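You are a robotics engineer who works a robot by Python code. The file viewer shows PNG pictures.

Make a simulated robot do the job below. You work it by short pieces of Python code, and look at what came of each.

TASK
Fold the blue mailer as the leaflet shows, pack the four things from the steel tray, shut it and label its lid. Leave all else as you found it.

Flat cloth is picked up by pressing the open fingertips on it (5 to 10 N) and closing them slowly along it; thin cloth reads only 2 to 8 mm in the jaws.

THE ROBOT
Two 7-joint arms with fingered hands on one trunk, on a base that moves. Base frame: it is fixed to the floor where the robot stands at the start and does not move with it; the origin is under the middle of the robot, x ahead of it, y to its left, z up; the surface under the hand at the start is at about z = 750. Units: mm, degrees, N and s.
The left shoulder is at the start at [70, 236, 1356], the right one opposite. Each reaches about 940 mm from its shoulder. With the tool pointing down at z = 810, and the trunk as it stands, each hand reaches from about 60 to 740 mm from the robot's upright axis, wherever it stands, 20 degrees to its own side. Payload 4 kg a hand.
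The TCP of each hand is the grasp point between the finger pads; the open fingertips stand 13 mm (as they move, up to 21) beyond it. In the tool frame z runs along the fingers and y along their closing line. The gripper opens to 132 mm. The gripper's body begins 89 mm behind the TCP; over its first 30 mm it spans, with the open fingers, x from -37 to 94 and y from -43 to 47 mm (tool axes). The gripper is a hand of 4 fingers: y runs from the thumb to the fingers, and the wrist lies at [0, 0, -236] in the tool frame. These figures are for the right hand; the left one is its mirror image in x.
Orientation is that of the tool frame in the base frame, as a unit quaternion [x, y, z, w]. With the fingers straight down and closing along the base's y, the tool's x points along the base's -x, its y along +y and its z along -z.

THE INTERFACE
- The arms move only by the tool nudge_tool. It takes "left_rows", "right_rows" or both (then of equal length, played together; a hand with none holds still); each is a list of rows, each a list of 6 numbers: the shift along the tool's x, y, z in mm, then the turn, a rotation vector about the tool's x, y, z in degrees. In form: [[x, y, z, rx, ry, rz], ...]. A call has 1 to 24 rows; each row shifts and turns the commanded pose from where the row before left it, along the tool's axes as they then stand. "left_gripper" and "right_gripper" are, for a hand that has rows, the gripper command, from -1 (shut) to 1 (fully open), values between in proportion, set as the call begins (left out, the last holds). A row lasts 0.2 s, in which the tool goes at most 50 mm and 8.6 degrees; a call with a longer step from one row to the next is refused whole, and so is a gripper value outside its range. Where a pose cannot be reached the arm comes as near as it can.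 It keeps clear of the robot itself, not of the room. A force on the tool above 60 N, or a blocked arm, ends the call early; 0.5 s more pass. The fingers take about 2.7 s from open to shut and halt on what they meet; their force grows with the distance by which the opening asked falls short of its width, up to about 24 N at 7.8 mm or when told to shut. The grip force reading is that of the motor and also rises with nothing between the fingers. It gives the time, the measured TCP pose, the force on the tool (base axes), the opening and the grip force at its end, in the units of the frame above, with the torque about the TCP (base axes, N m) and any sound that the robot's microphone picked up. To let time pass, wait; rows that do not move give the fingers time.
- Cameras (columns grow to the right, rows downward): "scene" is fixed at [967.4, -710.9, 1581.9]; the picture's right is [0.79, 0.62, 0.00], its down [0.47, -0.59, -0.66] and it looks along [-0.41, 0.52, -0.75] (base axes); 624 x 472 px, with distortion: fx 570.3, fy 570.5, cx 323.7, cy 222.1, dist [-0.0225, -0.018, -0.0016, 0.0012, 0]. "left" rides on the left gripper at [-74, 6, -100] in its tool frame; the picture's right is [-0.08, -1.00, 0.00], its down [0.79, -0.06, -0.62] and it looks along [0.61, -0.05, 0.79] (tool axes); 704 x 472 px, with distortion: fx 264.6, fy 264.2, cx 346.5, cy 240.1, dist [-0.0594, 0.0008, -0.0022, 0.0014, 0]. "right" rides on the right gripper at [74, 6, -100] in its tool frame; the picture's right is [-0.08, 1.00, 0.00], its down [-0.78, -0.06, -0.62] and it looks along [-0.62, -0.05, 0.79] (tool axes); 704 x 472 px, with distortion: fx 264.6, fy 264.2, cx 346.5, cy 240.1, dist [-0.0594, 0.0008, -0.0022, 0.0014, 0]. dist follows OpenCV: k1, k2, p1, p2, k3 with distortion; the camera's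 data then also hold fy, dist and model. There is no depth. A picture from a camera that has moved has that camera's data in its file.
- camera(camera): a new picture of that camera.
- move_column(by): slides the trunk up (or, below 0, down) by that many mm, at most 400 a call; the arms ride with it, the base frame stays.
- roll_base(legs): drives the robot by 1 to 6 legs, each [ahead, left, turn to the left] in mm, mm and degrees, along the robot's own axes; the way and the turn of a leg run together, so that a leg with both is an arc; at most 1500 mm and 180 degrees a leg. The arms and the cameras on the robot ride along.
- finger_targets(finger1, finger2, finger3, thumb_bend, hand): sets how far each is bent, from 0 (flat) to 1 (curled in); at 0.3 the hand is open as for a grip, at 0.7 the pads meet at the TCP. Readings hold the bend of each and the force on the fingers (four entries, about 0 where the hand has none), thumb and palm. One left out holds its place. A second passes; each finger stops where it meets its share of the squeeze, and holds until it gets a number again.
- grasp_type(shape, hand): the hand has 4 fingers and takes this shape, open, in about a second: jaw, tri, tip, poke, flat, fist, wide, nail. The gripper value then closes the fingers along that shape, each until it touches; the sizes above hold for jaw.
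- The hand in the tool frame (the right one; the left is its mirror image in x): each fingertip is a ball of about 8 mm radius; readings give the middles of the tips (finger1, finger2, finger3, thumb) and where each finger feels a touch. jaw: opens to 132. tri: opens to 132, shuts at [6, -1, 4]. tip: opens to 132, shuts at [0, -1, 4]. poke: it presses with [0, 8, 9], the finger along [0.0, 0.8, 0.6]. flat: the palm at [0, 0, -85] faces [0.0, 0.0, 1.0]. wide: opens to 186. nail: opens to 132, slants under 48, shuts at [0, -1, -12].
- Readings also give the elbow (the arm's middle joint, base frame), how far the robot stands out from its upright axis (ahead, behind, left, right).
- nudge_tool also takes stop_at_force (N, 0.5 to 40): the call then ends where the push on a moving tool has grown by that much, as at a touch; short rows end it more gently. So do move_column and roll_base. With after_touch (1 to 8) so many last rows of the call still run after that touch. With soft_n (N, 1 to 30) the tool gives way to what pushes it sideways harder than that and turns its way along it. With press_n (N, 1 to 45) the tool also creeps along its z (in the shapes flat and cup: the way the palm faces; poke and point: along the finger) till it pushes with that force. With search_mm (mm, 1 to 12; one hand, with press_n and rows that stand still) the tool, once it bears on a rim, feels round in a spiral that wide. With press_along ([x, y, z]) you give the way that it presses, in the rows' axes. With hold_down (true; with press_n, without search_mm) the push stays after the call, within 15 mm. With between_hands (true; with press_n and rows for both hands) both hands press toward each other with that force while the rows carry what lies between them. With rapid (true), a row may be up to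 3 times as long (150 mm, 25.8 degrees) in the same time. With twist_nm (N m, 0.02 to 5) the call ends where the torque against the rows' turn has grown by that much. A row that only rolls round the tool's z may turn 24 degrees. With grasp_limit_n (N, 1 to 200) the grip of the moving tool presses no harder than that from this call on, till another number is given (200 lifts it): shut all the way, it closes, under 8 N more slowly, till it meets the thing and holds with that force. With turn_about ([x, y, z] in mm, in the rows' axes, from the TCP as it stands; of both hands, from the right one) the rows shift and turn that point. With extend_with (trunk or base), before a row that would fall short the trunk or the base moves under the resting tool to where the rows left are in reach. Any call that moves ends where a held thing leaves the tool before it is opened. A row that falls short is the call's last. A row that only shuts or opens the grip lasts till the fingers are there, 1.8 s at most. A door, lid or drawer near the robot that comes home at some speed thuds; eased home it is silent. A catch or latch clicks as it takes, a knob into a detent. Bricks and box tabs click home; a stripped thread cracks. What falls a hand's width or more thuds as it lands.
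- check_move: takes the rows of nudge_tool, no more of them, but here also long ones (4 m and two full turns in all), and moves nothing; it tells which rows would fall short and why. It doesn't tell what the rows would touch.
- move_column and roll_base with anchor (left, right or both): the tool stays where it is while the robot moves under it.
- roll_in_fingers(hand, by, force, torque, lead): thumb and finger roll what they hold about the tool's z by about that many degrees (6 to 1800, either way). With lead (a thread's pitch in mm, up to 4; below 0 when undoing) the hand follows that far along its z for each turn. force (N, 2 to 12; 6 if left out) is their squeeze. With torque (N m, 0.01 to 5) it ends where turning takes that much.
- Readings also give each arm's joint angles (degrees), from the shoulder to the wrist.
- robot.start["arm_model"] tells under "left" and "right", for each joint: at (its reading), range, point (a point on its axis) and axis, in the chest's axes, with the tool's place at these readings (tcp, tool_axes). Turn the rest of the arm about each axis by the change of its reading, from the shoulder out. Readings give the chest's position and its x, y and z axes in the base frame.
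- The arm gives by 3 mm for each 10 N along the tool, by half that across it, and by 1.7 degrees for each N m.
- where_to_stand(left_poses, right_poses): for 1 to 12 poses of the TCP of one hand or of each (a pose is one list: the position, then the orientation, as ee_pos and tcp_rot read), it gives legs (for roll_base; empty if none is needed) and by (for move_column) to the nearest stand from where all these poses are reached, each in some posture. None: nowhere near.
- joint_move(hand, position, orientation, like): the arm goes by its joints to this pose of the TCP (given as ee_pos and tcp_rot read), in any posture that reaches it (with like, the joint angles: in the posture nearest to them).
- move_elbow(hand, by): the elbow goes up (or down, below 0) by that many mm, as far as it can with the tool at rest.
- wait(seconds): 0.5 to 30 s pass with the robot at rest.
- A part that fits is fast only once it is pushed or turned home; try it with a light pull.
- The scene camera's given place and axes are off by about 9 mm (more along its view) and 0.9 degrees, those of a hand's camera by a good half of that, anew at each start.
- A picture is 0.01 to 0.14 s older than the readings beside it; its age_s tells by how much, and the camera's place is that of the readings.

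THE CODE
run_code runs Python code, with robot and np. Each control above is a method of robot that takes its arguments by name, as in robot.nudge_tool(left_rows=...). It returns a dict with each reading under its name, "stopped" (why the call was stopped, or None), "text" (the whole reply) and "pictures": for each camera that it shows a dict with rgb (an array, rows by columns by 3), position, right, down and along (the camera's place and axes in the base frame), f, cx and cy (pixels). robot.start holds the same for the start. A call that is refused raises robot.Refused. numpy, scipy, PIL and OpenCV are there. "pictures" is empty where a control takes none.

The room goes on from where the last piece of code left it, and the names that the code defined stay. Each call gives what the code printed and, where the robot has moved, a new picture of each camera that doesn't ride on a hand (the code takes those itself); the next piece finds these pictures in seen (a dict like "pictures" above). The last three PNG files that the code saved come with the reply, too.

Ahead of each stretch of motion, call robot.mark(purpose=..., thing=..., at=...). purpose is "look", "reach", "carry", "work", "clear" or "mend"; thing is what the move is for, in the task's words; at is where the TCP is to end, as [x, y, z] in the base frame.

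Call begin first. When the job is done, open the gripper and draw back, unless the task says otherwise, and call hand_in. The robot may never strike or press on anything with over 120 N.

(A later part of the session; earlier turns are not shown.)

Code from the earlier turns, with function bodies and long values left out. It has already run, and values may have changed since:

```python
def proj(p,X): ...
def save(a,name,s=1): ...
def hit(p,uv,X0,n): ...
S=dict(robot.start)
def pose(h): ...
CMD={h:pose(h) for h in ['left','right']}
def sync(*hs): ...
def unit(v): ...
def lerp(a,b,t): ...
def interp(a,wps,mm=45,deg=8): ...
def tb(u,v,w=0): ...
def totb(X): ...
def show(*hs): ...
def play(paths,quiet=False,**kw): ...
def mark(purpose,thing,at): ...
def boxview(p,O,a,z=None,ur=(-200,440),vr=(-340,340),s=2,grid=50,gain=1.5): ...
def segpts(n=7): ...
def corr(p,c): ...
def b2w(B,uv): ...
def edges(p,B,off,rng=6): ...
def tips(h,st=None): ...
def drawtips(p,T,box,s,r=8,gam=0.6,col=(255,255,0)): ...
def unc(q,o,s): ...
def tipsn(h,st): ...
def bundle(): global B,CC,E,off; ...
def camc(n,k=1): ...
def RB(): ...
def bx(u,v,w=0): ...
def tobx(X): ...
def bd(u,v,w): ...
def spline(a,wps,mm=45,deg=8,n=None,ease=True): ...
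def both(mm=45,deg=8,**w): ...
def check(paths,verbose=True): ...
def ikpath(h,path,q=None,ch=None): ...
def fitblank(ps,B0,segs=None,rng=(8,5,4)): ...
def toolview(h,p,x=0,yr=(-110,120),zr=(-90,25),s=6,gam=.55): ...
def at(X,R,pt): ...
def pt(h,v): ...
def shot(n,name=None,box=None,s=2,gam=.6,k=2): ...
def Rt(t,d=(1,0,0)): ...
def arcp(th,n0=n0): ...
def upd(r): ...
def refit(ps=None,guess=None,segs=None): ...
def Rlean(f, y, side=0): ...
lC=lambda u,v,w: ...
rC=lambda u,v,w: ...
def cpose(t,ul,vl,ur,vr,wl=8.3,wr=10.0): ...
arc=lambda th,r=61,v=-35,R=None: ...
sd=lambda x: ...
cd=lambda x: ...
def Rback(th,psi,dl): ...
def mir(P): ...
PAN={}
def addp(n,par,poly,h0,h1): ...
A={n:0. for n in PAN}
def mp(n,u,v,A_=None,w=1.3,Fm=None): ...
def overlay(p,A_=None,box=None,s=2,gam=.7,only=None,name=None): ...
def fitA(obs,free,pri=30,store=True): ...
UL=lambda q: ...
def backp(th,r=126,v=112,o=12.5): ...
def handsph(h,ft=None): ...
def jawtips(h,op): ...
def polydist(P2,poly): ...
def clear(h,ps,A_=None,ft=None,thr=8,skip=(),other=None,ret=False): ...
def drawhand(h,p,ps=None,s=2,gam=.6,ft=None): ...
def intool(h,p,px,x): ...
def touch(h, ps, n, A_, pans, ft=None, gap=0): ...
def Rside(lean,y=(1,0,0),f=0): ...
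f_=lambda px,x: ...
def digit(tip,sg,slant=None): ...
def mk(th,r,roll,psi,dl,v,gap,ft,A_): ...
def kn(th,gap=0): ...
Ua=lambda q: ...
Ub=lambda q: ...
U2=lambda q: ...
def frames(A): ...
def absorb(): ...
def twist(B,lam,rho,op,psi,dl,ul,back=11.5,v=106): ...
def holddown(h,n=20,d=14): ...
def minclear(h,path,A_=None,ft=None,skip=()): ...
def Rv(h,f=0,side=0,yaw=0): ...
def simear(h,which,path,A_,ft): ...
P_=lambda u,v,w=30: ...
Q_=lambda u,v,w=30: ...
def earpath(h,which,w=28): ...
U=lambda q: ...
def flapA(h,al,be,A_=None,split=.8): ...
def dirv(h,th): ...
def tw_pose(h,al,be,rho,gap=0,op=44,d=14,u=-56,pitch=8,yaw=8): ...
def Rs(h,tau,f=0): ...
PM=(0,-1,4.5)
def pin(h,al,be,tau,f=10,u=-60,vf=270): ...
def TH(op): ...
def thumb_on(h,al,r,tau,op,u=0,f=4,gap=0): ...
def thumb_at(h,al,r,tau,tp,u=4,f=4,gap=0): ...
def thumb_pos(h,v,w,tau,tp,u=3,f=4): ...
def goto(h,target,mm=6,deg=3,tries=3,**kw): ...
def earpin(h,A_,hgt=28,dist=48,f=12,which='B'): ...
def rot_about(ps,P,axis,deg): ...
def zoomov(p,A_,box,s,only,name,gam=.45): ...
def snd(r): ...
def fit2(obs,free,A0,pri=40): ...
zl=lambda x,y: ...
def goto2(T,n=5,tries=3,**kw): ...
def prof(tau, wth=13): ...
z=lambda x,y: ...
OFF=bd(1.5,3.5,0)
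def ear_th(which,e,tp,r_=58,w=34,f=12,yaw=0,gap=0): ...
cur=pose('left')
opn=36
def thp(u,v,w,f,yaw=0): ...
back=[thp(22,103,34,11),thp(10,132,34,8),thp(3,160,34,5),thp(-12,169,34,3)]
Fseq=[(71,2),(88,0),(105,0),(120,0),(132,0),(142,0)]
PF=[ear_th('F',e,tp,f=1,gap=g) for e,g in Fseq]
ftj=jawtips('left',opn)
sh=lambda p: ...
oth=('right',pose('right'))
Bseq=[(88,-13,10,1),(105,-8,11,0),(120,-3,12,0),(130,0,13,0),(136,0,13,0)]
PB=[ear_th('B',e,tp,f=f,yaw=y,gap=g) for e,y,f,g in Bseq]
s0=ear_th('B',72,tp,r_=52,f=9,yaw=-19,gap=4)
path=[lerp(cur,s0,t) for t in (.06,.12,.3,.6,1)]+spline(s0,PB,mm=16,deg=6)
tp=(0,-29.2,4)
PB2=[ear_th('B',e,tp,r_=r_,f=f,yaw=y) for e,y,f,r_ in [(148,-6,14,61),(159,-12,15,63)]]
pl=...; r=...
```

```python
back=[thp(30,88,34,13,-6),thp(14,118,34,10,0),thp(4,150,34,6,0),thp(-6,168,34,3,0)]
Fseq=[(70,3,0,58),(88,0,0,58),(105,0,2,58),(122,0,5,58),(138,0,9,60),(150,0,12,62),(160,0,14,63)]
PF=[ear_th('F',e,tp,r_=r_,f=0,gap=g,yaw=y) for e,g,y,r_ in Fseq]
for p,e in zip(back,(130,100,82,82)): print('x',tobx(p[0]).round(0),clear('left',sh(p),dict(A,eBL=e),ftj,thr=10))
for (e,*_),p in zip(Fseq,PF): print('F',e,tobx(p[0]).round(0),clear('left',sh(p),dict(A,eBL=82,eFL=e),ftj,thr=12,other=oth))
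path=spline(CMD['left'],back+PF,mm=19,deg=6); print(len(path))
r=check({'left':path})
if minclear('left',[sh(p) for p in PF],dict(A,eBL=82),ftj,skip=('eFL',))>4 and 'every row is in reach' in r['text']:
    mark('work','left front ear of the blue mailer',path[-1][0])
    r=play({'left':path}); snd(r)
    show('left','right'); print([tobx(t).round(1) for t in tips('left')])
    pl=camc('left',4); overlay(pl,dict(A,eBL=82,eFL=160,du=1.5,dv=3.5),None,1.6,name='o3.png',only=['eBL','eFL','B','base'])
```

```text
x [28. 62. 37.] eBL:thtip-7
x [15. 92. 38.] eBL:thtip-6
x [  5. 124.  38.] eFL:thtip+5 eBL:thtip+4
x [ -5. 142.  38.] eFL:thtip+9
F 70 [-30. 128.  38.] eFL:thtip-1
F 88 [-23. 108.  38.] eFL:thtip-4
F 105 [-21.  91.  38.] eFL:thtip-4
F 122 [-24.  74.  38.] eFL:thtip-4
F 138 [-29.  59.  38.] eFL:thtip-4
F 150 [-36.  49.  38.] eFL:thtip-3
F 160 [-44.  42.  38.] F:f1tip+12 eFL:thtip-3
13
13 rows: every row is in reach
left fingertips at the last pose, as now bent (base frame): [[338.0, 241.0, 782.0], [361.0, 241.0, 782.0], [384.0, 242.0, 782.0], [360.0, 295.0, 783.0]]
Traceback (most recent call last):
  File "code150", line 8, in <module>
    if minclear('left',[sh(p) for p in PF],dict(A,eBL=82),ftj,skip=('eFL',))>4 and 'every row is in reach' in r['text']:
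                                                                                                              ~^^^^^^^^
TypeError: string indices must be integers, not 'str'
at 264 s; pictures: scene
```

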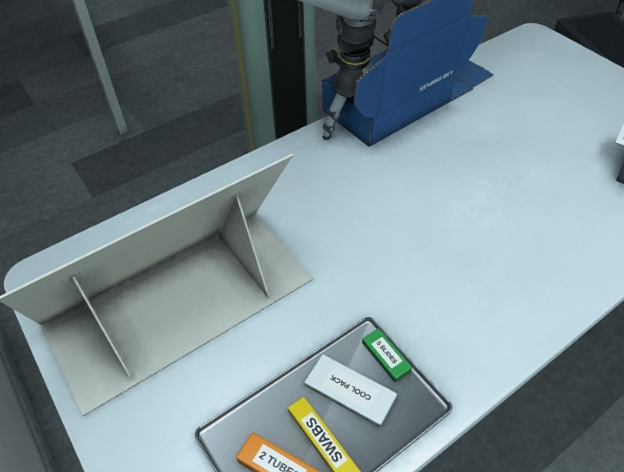

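```python
path=spline(CMD['left'],back+PF,mm=16,deg=6)
mark('work','left front ear of the blue mailer',path[-1][0])
r=play({'left':path}); snd(r)
show('left','right'); print([tobx(t).round(1) for t in tips('left')])
pl=camc('left',4); overlay(pl,dict(A,eBL=82,eFL=160,du=1.5,dv=3.5),None,1.6,name='o3.png',only=['eBL','eFL','B','base'])
```

```text
>> ["left joints allow a turn about the tool's z of: [290.0, -70.0]", 'stops so far: 3, the hardest at 62 N']
[]
left tb [ 14.2 281.6  36.7] dcmd [ 1.1  0.8 -1.5] 0.4 F [ 1.3 -0.7  0.1] w 37.2 ff [0.0, 0.0, 0.0, 0.0, 0.6, 0.0] q [  60.   19. -106.  107.  -73.  -35.  102.]
right tb [ 61.8 138.4  12.1] dcmd [0.1 0.2 0.4] 0.1 F [-0.4 -2.  19.7] w 131.0 ff [8.6, 5.7, 2.9, 0.0, 2.6, 0.0] q [  66.   25. -114.  102.  -59.  -28.   72.]
stopped None t 267.9
[array([-59. ,  12.6,  31.3]), array([-36.8,  17.1,  30.9]), array([-14.3,  23.4,  31.2]), array([-49.5,  70.2,  33.9])]
at 268 s; pictures: scene, o3.png
```

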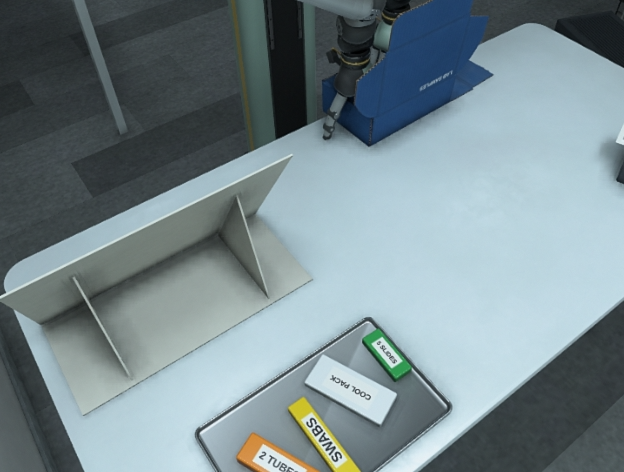

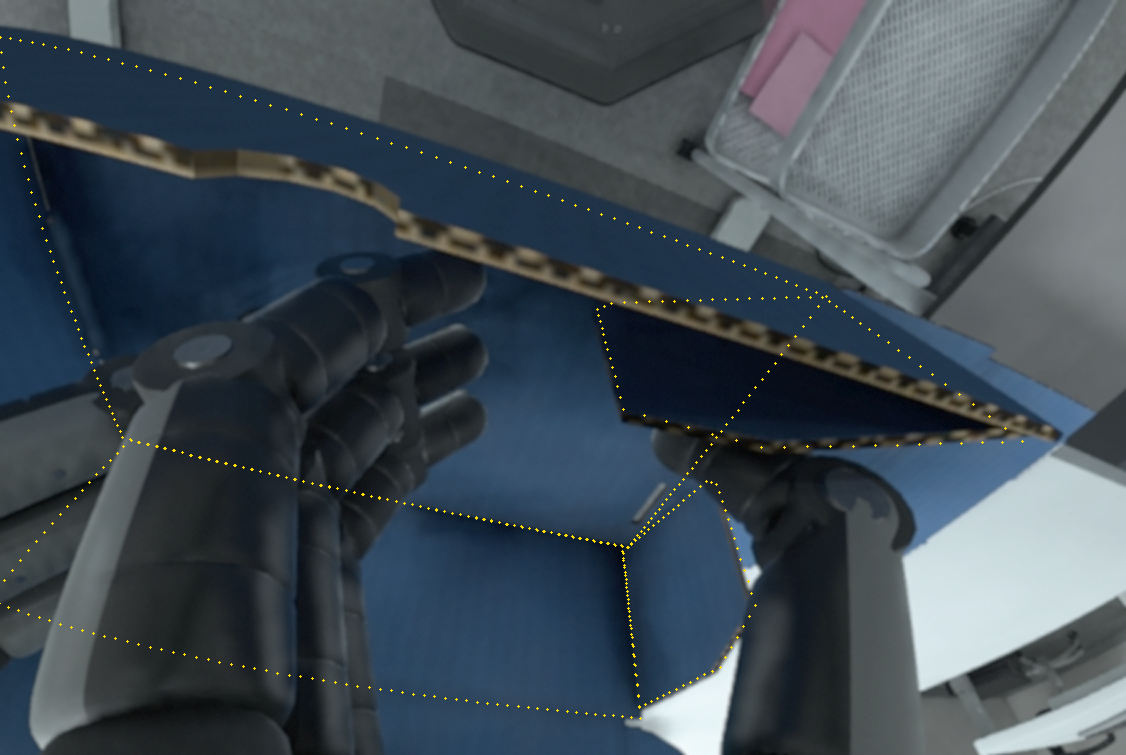

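```python
ps=camc('scene',4); save(np.clip((ps['rgb'][0:140,330:624]/255.)**.6*255,0,255).astype(np.uint8),'s.png',4)
pl=camc('left',3); save(np.clip((pl['rgb']/255.)**.6*255,0,255).astype(np.uint8),'l.png',1.6)
for zz in (0,400,500,600,700,750):
    X=hit(ps,(358,26),np.array([0,0,zz]),np.array([0,0,1.])); print(zz,tobx(X).round(0),totb(X).round(0),(np.array(proj(pl,X)).ravel()[:2]*1.6).round(0))
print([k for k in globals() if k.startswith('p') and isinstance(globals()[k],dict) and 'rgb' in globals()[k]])
```

```text
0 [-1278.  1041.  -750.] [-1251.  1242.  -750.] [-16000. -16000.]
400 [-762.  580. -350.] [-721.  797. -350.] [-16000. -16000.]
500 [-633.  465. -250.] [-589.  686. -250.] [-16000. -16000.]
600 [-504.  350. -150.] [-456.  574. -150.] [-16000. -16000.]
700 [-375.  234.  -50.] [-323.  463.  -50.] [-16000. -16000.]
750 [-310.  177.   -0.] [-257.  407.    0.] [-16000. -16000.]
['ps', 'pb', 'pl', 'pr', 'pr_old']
at 268 s; pictures: s.png, l.png
```

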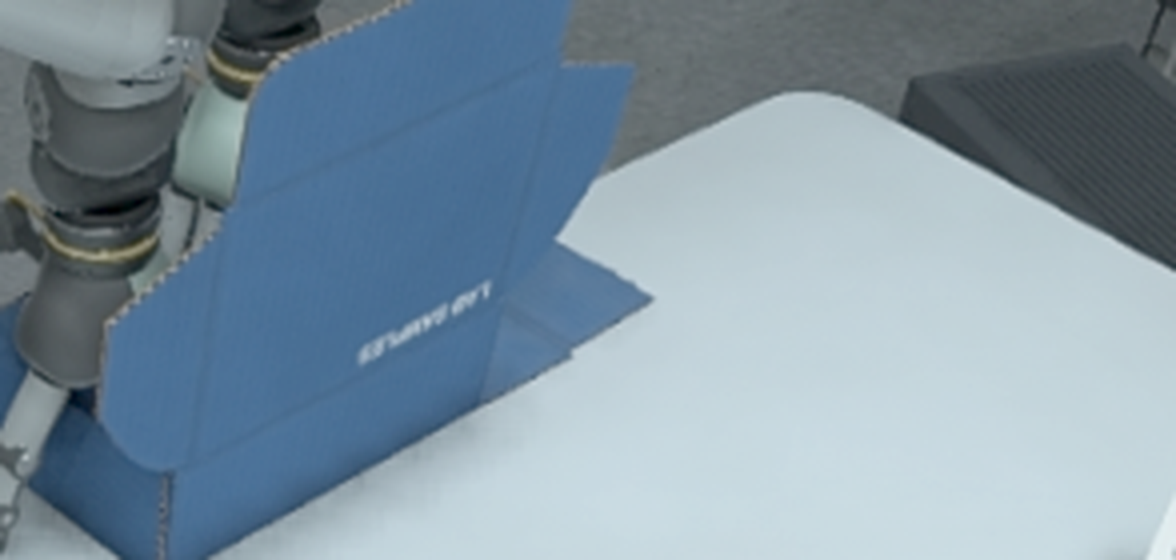

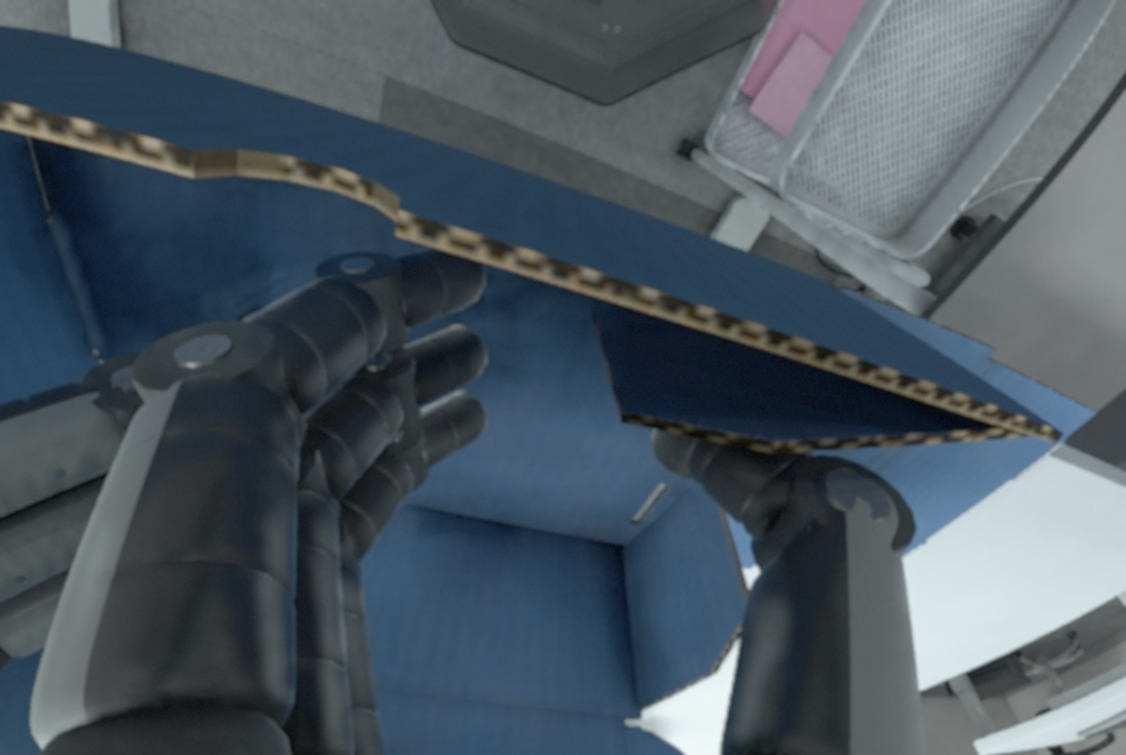

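```python
def rdir(p,px):
    X=hit(p,px,np.array([0,0,0.]),np.array([0,0,1.])); return unit(X-np.array(p['position']))
d1=rdir(pl,(925/1.6,316/1.6)); d2=rdir(pl,(1124/1.6,77/1.6)); nrm=unit(np.cross(d1,d2))
Xc=hit(ps,(358,26),np.array(pl['position']),nrm); print('corner',totb(Xc).round(0),tobx(Xc).round(0))
for px in [(925/1.6,316/1.6),(1124/1.6,77/1.6),(1090/1.6,410/1.6),(1126/1.6,385/1.6)]:
    X=hit(pl,px,Xc,np.array([0,0,1.])); print(totb(X).round(0),tobx(X).round(0))
for px in [(390,44),(415,5),(469,36)]:
    X=hit(ps,px,Xc,np.array([0,0,1.])); print('scene',totb(X).round(0),tobx(X).round(0))
for v in (270,330): 
    print('table edge u at v',v,[round(tobx(tb(0,tv,0))[0],1) for tv in (242+v,)])
```

```text
corner [-712.  790. -343.] [-753.  573. -344.]
[  22.  801. -343.] [ -19.  561. -344.]
[-279.  796. -343.] [-320.  566. -344.]
[  39. 1244. -343.] [  11. 1004. -344.]
[ -22. 1256. -343.] [ -49. 1018. -344.]
scene [-542.  805. -343.] [-582.  583. -344.]
scene [-699. 1075. -343.] [-731.  857. -344.]
scene [-404. 1079. -343.] [-437.  853. -344.]
table edge u at v 270 [np.float64(-49.9)]
table edge u at v 330 [np.float64(-48.1)]
at 268 s; pictures: none, as the robot has not moved
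```

```python
A.update(eBL=82,eFL=82)
sync('left'); h='left'
def Lp(u,v,w,tau,f=10,pt_=PM): return at(bx(u,v,w)+OFF,Rs('left',tau,f),pt_)
p0=Lp(-67,268,1.3,68,13)
WPs=[thp(-32,95,40,1,8),thp(-25,130,62,3,2),Lp(-35,150,108,8,6),Lp(-55,240,100,30,9),Lp(-69,312,36,57,12),Lp(-69,298,6,66,13),p0]
path=spline(CMD['left'],WPs,mm=26,deg=7)
print(len(path))
for i,p in enumerate(path):
    print(i,tobx(p[0]).round(0),clear('left',sh(p),dict(A,eFL=130 if i<1 else 100 if i<3 else 82),jawtips('left',42),thr=10))
r=check({'left':path})
```

```text
16
0 [-29.  64.  42.] eFL:thtip-6
1 [-23.  85.  52.] eFL:thtip-10
2 [-23. 106.  67.] eFL:thtip+9
3 [-27. 123.  88.] eFL:thtip+9
4 [-31. 140. 108.] 
5 [-36. 160. 112.] 
6 [-41. 185. 111.] 
7 [-47. 211. 109.] 
8 [-52. 236. 106.] 
9 [-57. 258. 100.] 
10 [-62. 282.  87.] 
11 [-66. 304.  69.] 
12 [-68. 317.  48.] 
13 [-69. 316.  25.] 
14 [-68. 302.   7.] 
15 [-67. 275.   4.] table:thtip+7
16 rows: every row is in reach
left fingertips at the last pose, as now bent (base frame): [[363.0, 485.0, 774.0], [386.0, 485.0, 776.0], [409.0, 485.0, 778.0], [390.0, 506.0, 726.0]]
at 268 s; pictures: scene
```

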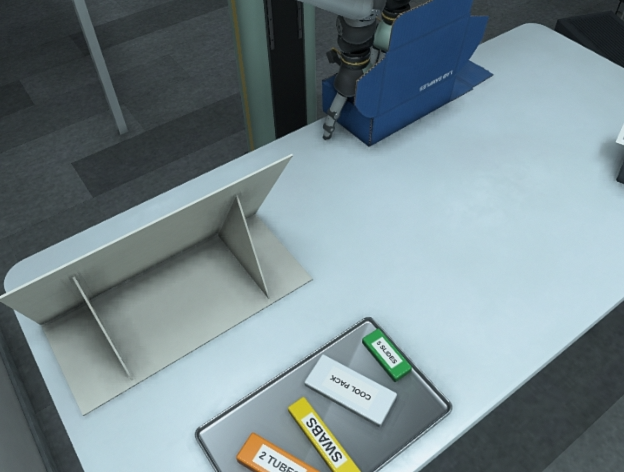

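```python
mark('reach','left side flap of the blue mailer',p0[0])
r=play({'left':path[:15]},left_gripper=42/66-1); snd(r)
show('left','right'); print([tobx(t).round(1) for t in tips('left')])
pl=camc('left',4); overlay(pl,dict(A,du=1.5,dv=3.5),None,1.6,name='o3.png',only=['iL','oL','eFL','eBL','F'])
```

```text
>> ["left joints allow a turn about the tool's z of: [230.0, -210.0]", 'stops so far: 3, the hardest at 62 N']
[]
left tb [-18.9 542.9   6.8] dcmd [ 0.5  3.5 -0.7] 0.5 F [0.1 0.8 0. ] w 42.1 ff [0.0, 0.0, 0.0, 0.0, 0.0, 0.1] q [  24.   64. -108.   73.   31.   53.   37.]
right tb [ 61.5 139.8  12.5] dcmd [-0.1  1.7  0.8] 0.2 F [ 0.1 -3.3 21.7] w 132.2 ff [5.6, 8.6, 3.9, 0.0, 4.3, 0.0] q [  65.   25. -114.  102.  -59.  -29.   72.]
stopped None t 271.5
[array([-89.3, 283.5,  29.4]), array([-67.7, 289.5,  30.8]), array([-43.9, 292.8,  32.9]), array([-67.1, 313.9, -22.1])]
at 272 s; pictures: scene, o3.png
```

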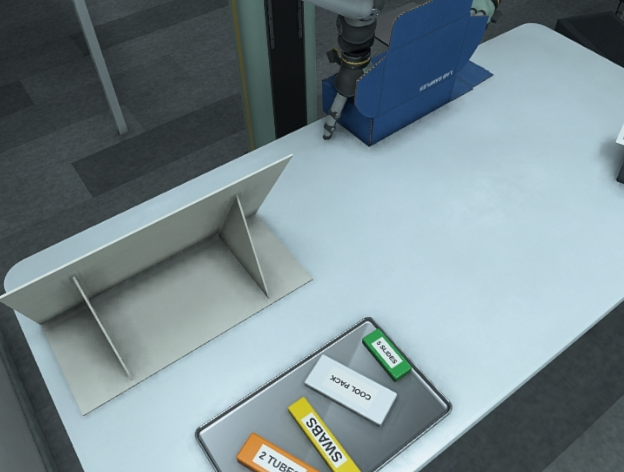

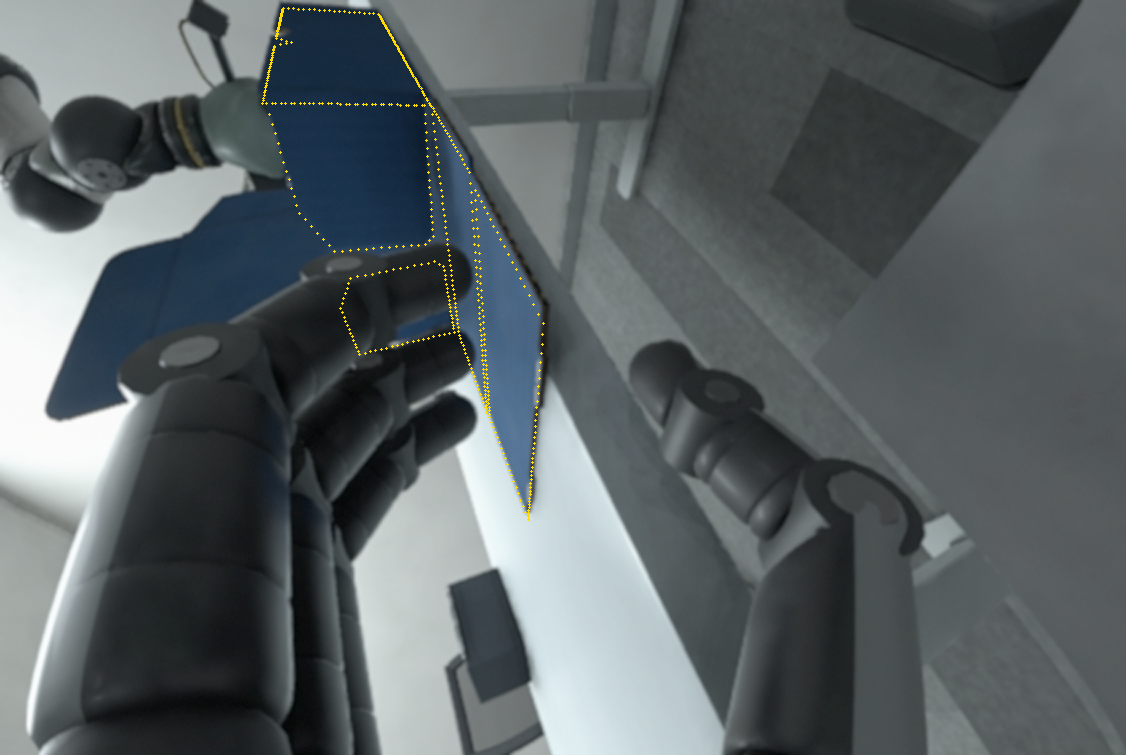

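```python
sync('left')
p0=Lp(-66,267,1.0,68,13)
r=play({'left':interp(CMD['left'],[p0],mm=12)}); show('left'); print([tobx(t).round(1) for t in tips('left')])
sync('left'); e=p0[0]-CMD['left'][0]; print(e)
r=play({'left':[p0]*5},left_gripper=-1,grasp_limit_n=14); snd(r)
show('left','right'); print([tobx(t).round(1) for t in tips('left')])
pl=camc('left',4); overlay(pl,dict(A,du=1.5,dv=3.5),None,1.6,name='o3.png',only=['iL','oL'])
```

```text
>> ["left joints allow a turn about the tool's z of: [230.0, -210.0]", 'stops so far: 3, the hardest at 62 N']
left tb [-16.9 510.2   4.7] dcmd [-1.3 -2.   0.9] 0.4 F [ 0.3 -0.2 -0.1] w 42.1 ff [0.1, 0.1, 0.0, 0.1, 0.1, 0.1] q [  24.   62. -108.   75.   30.   50.   35.]
stopped None t 272.6
[array([-88.6, 251.2,  27.5]), array([-67. , 257.2,  29. ]), array([-43.2, 260.5,  31.3]), array([-65.8, 280.6, -24.4])]
[ 1.8  1.6 -0.9]
>> ["left joints allow a turn about the tool's z of: [230.0, -210.0]", 'stops so far: 3, the hardest at 62 N']
[]
left tb [-15.6 513.7   2.9] dcmd [ 0.1  1.6 -0.9] 0.5 F [0.2 0.9 2.1] w 6.2 ff [0.0, 2.0, 0.0, 0.0, 0.0, 0.0] q [  23.   62. -107.   74.   31.   50.   36.]
right tb [ 61.6 140.1  12.5] dcmd [-0.1  1.9  0.8] 0.2 F [-0.5 -2.7 22.4] w 131.9 ff [7.0, 6.4, 4.2, 0.0, 4.4, 0.1] q [  65.   25. -114.  102.  -59.  -29.   72.]
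stopped None t 274.3
[array([-86.5, 262.9,   6.8]), array([-64.3, 266.5,   9.8]), array([-41.5, 272.9,  11.1]), array([-65. , 278.4, -13.4])]
at 274 s; pictures: scene, o3.png
```

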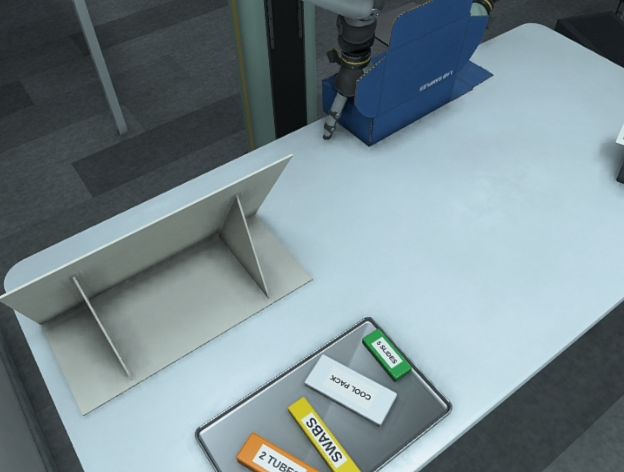

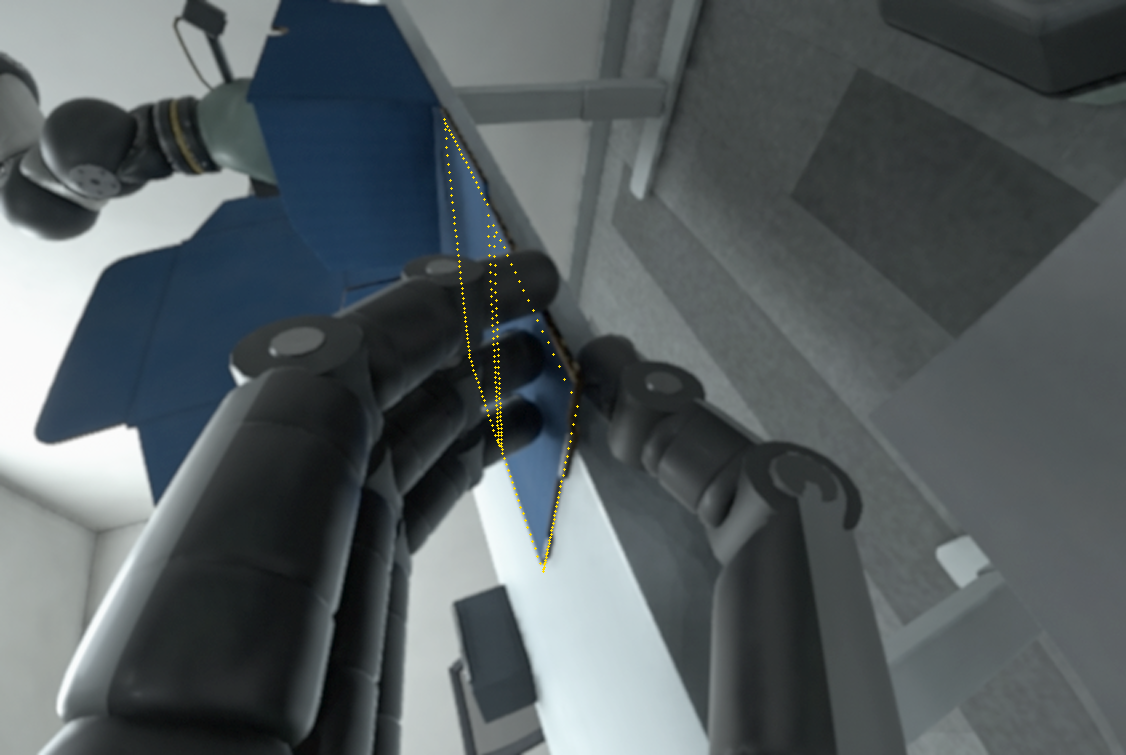

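```python
import inspect
print(PAN)
show('left'); show('right')
pl=shot('left','l.png'); pr=shot('right','r.png'); ps=shot('scene','s.png')
```

```text
{'base': (None, array([[ -79. , -126.7],
       [ -79. ,  126.7],
       [  79. ,  126.7],
       [  79. , -126.7]]), array([0., 0.]), array([0., 1.])), 'F': ('base', array([[ -79. , -123.2],
       [-155.6, -123.2],
       [-155.6,  -11. ],
       [-146. ,    0. ],
       [-155.6,   11. ],
       [-155.6,  123.2],
       [ -79. ,  123.2]]), array([-79.,   0.]), array([0., 1.])), 'B': ('base', array([[  79. , -123.2],
       [ 158. , -123.2],
       [ 158. ,  123.2],
       [  79. ,  123.2]]), array([79.,  0.]), array([ 0., -1.])), 'lid': ('B', array([[ 158., -115.],
       [ 313., -115.],
       [ 313.,  115.],
       [ 158.,  115.]]), array([158.,   0.]), array([ 0., -1.])), 'tuck': ('lid', array([[ 313. , -110. ],
       [ 363. , -110. ],
       [ 378. , -104. ],
       [ 385.5,  -88. ],
       [ 385.5,   88. ],
       [ 378. ,  104. ],
       [ 363. ,  110. ],
       [ 313. ,  110. ]]), array([313.,   0.]), array([ 0., -1.])), 'eFL': ('F', array([[ -82. ,  123.2],
       [ -82. ,  192. ],
       [ -87. ,  197. ],
       [-138.5,  197. ],
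       [-151.5,  174. ],
       [-154. ,  123.2]]), array([  0. , 123.2]), array([1., 0.])), 'eBL': ('B', array([[ 82. , 123.2],
       [ 82. , 192. ],
       [ 87. , 197. ],
       [138.5, 197. ],
       [151.5, 174. ],
       [154. , 123.2]]), array([  0. , 123.2]), array([1., 0.])), 'dL': ('lid', array([[161. , 115. ],
       [164. , 133. ],
       [178. , 152. ],
       [200. , 169. ],
       [226. , 183.7],
       [281. , 183.7],
       [305.5, 115. ]]), array([  0., 115.]), array([1., 0.])), 'oL': ('base', array([[-80. , 126.7],
       [-80. , 204.7],
       [ 80. , 204.7],
       [ 80. , 126.7]]), array([  0. , 126.7]), array([1., 0.])), 'sL': ('oL', array([[-76.6, 204.7],
       [-76.6, 212.2],
       [ 76.6, 212.2],
       [ 76.6, 204.7]]), array([  0. , 204.7]), array([1., 0.])), 'iL': ('sL', array([[-76.6, 212.2],
       [-73.2, 287.2],
       [ 73.2, 287.2],
       [ 76.6, 212.2]]), array([  0. , 212.2]), array([1., 0.])), 'eFR': ('F', array([[ -82. , -123.2],
       [ -82. , -192. ],
       [ -87. , -197. ],
       [-138.5, -197. ],
       [-151.5, -174. ],
       [-154. , -123.2]]), array([   0. , -123.2]), array([-1.,  0.])), 'eBR': ('B', array([[  82. , -123.2],
       [  82. , -192. ],
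       [  87. , -197. ],
       [ 138.5, -197. ],
       [ 151.5, -174. ],
       [ 154. , -123.2]]), array([   0. , -123.2]), array([-1.,  0.])), 'dR': ('lid', array([[ 161. , -115. ],
       [ 164. , -133. ],
       [ 178. , -152. ],
       [ 200. , -169. ],
       [ 226. , -183.7],
       [ 281. , -183.7],
       [ 305.5, -115. ]]), array([   0., -115.]), array([-1.,  0.])), 'oR': ('base', array([[ -80. , -126.7],
       [ -80. , -204.7],
       [  80. , -204.7],
       [  80. , -126.7]]), array([   0. , -126.7]), array([-1.,  0.])), 'sR': ('oR', array([[ -76.6, -204.7],
       [ -76.6, -212.2],
       [  76.6, -212.2],
       [  76.6, -204.7]]), array([   0. , -204.7]), array([-1.,  0.])), 'iR': ('sR', array([[ -76.6, -212.2],
       [ -73.2, -287.2],
       [  73.2, -287.2],
       [  76.6, -212.2]]), array([   0. , -212.2]), array([-1.,  0.]))}
left tb [-15.6 513.7   2.9] dcmd [ 0.1  1.6 -0.9] 0.5 F [0.2 0.9 2.1] w 6.2 ff [0.0, 2.0, 0.0, 0.0, 0.0, 0.0] q [  23.   62. -107.   74.   31.   50.   36.]
stopped None t 274.3
right tb [ 61.6 140.1  12.5] dcmd [-0.1  1.9  0.8] 0.2 F [-0.5 -2.7 22.4] w 131.9 ff [7.0, 6.4, 4.2, 0.0, 4.4, 0.1] q [  65.   25. -114.  102.  -59.  -29.   72.]
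stopped None t 274.3
at 274 s; pictures: l.png, r.png, s.png
```

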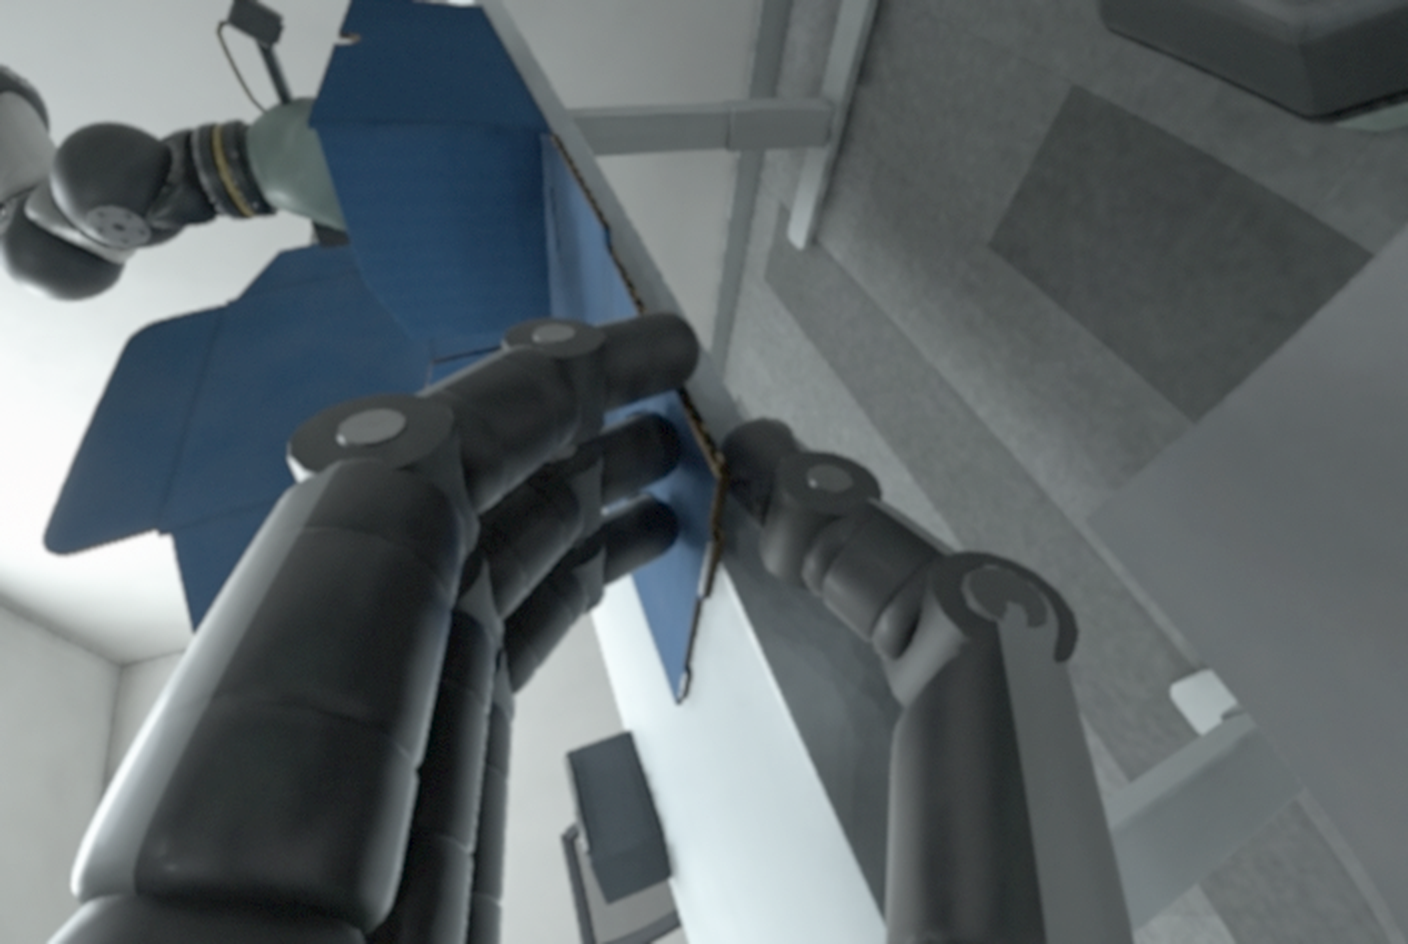

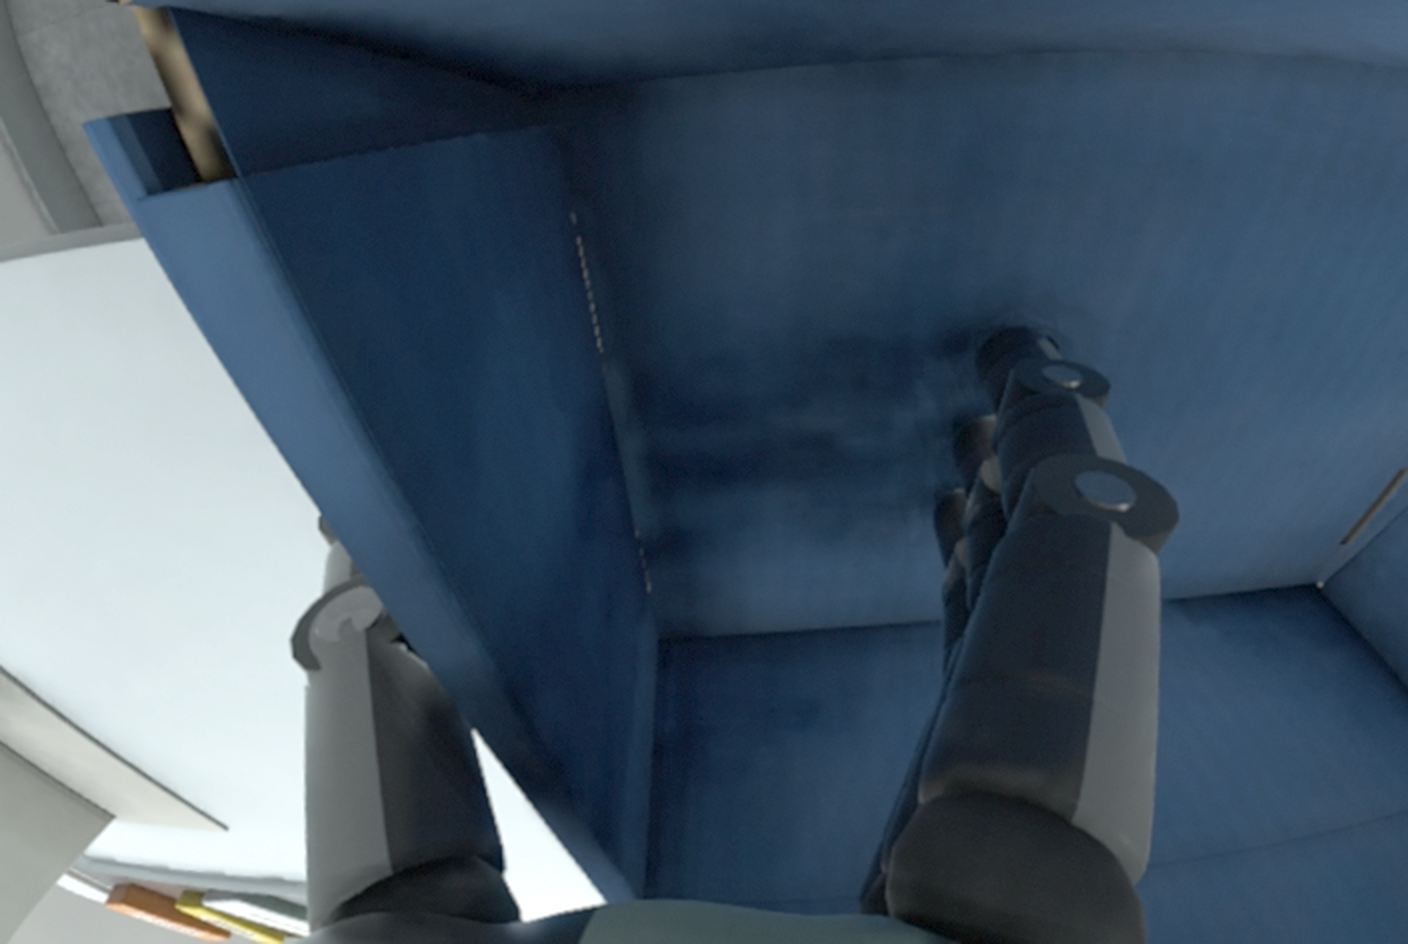

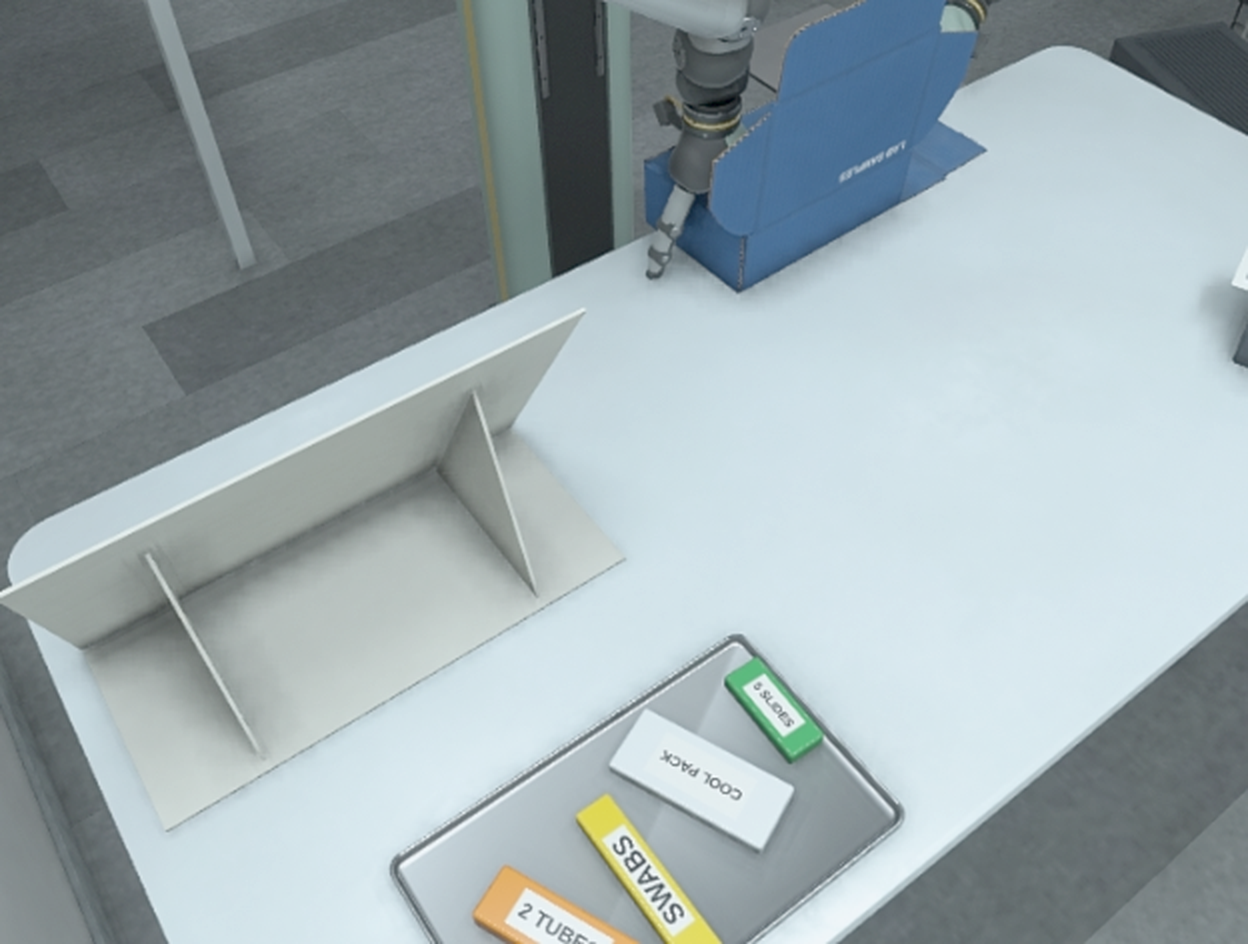

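```python
h='left'
mark('reach','left side flap of the mailer',CMD[h][0])
r=play({h:[CMD[h]]},left_gripper=-1,grasp_limit_n=14)
show('left','right'); print(tobx(tips(h))); print(S.get('left_touch'))
print(S['left_bend'],S['left_grasp_force'])
pl=shot('left','l.png')
```

```text
>> ["left joints allow a turn about the tool's z of: [230.0, -210.0]", 'stops so far: 3, the hardest at 62 N']
left tb [-15.4 513.5   2.7] dcmd [ 0.2  1.3 -1.1] 0.5 F [ 0.8 -0.1  1.2] w 0.1 ff [0.0, 2.7, 5.3, 0.0, 7.4, 0.0] q [  23.   62. -107.   74.   31.   50.   36.]
right tb [ 61.6 140.   12.3] dcmd [-0.1  1.8  0.6] 0.2 F [-1.2 -2.8 18.5] w 131.6 ff [5.6, 5.5, 4.8, 0.0, 2.0, 0.1] q [  65.   25. -114.  102.  -59.  -29.   72.]
stopped None t 275.1
[[-87.  266.4   0.1]
 [-64.1 267.3   9.1]
 [-42.2 273.6   8.7]
 [-64.5 276.   -7.2]]
[None, [-0.2, 2.8, 6.5], [23.2, 0.8, 8.7], [1.4, -3.6, 0.1]]
[0.73, 0.69, 0.7, 0.69] 13.9
at 275 s; pictures: scene, l.png
```

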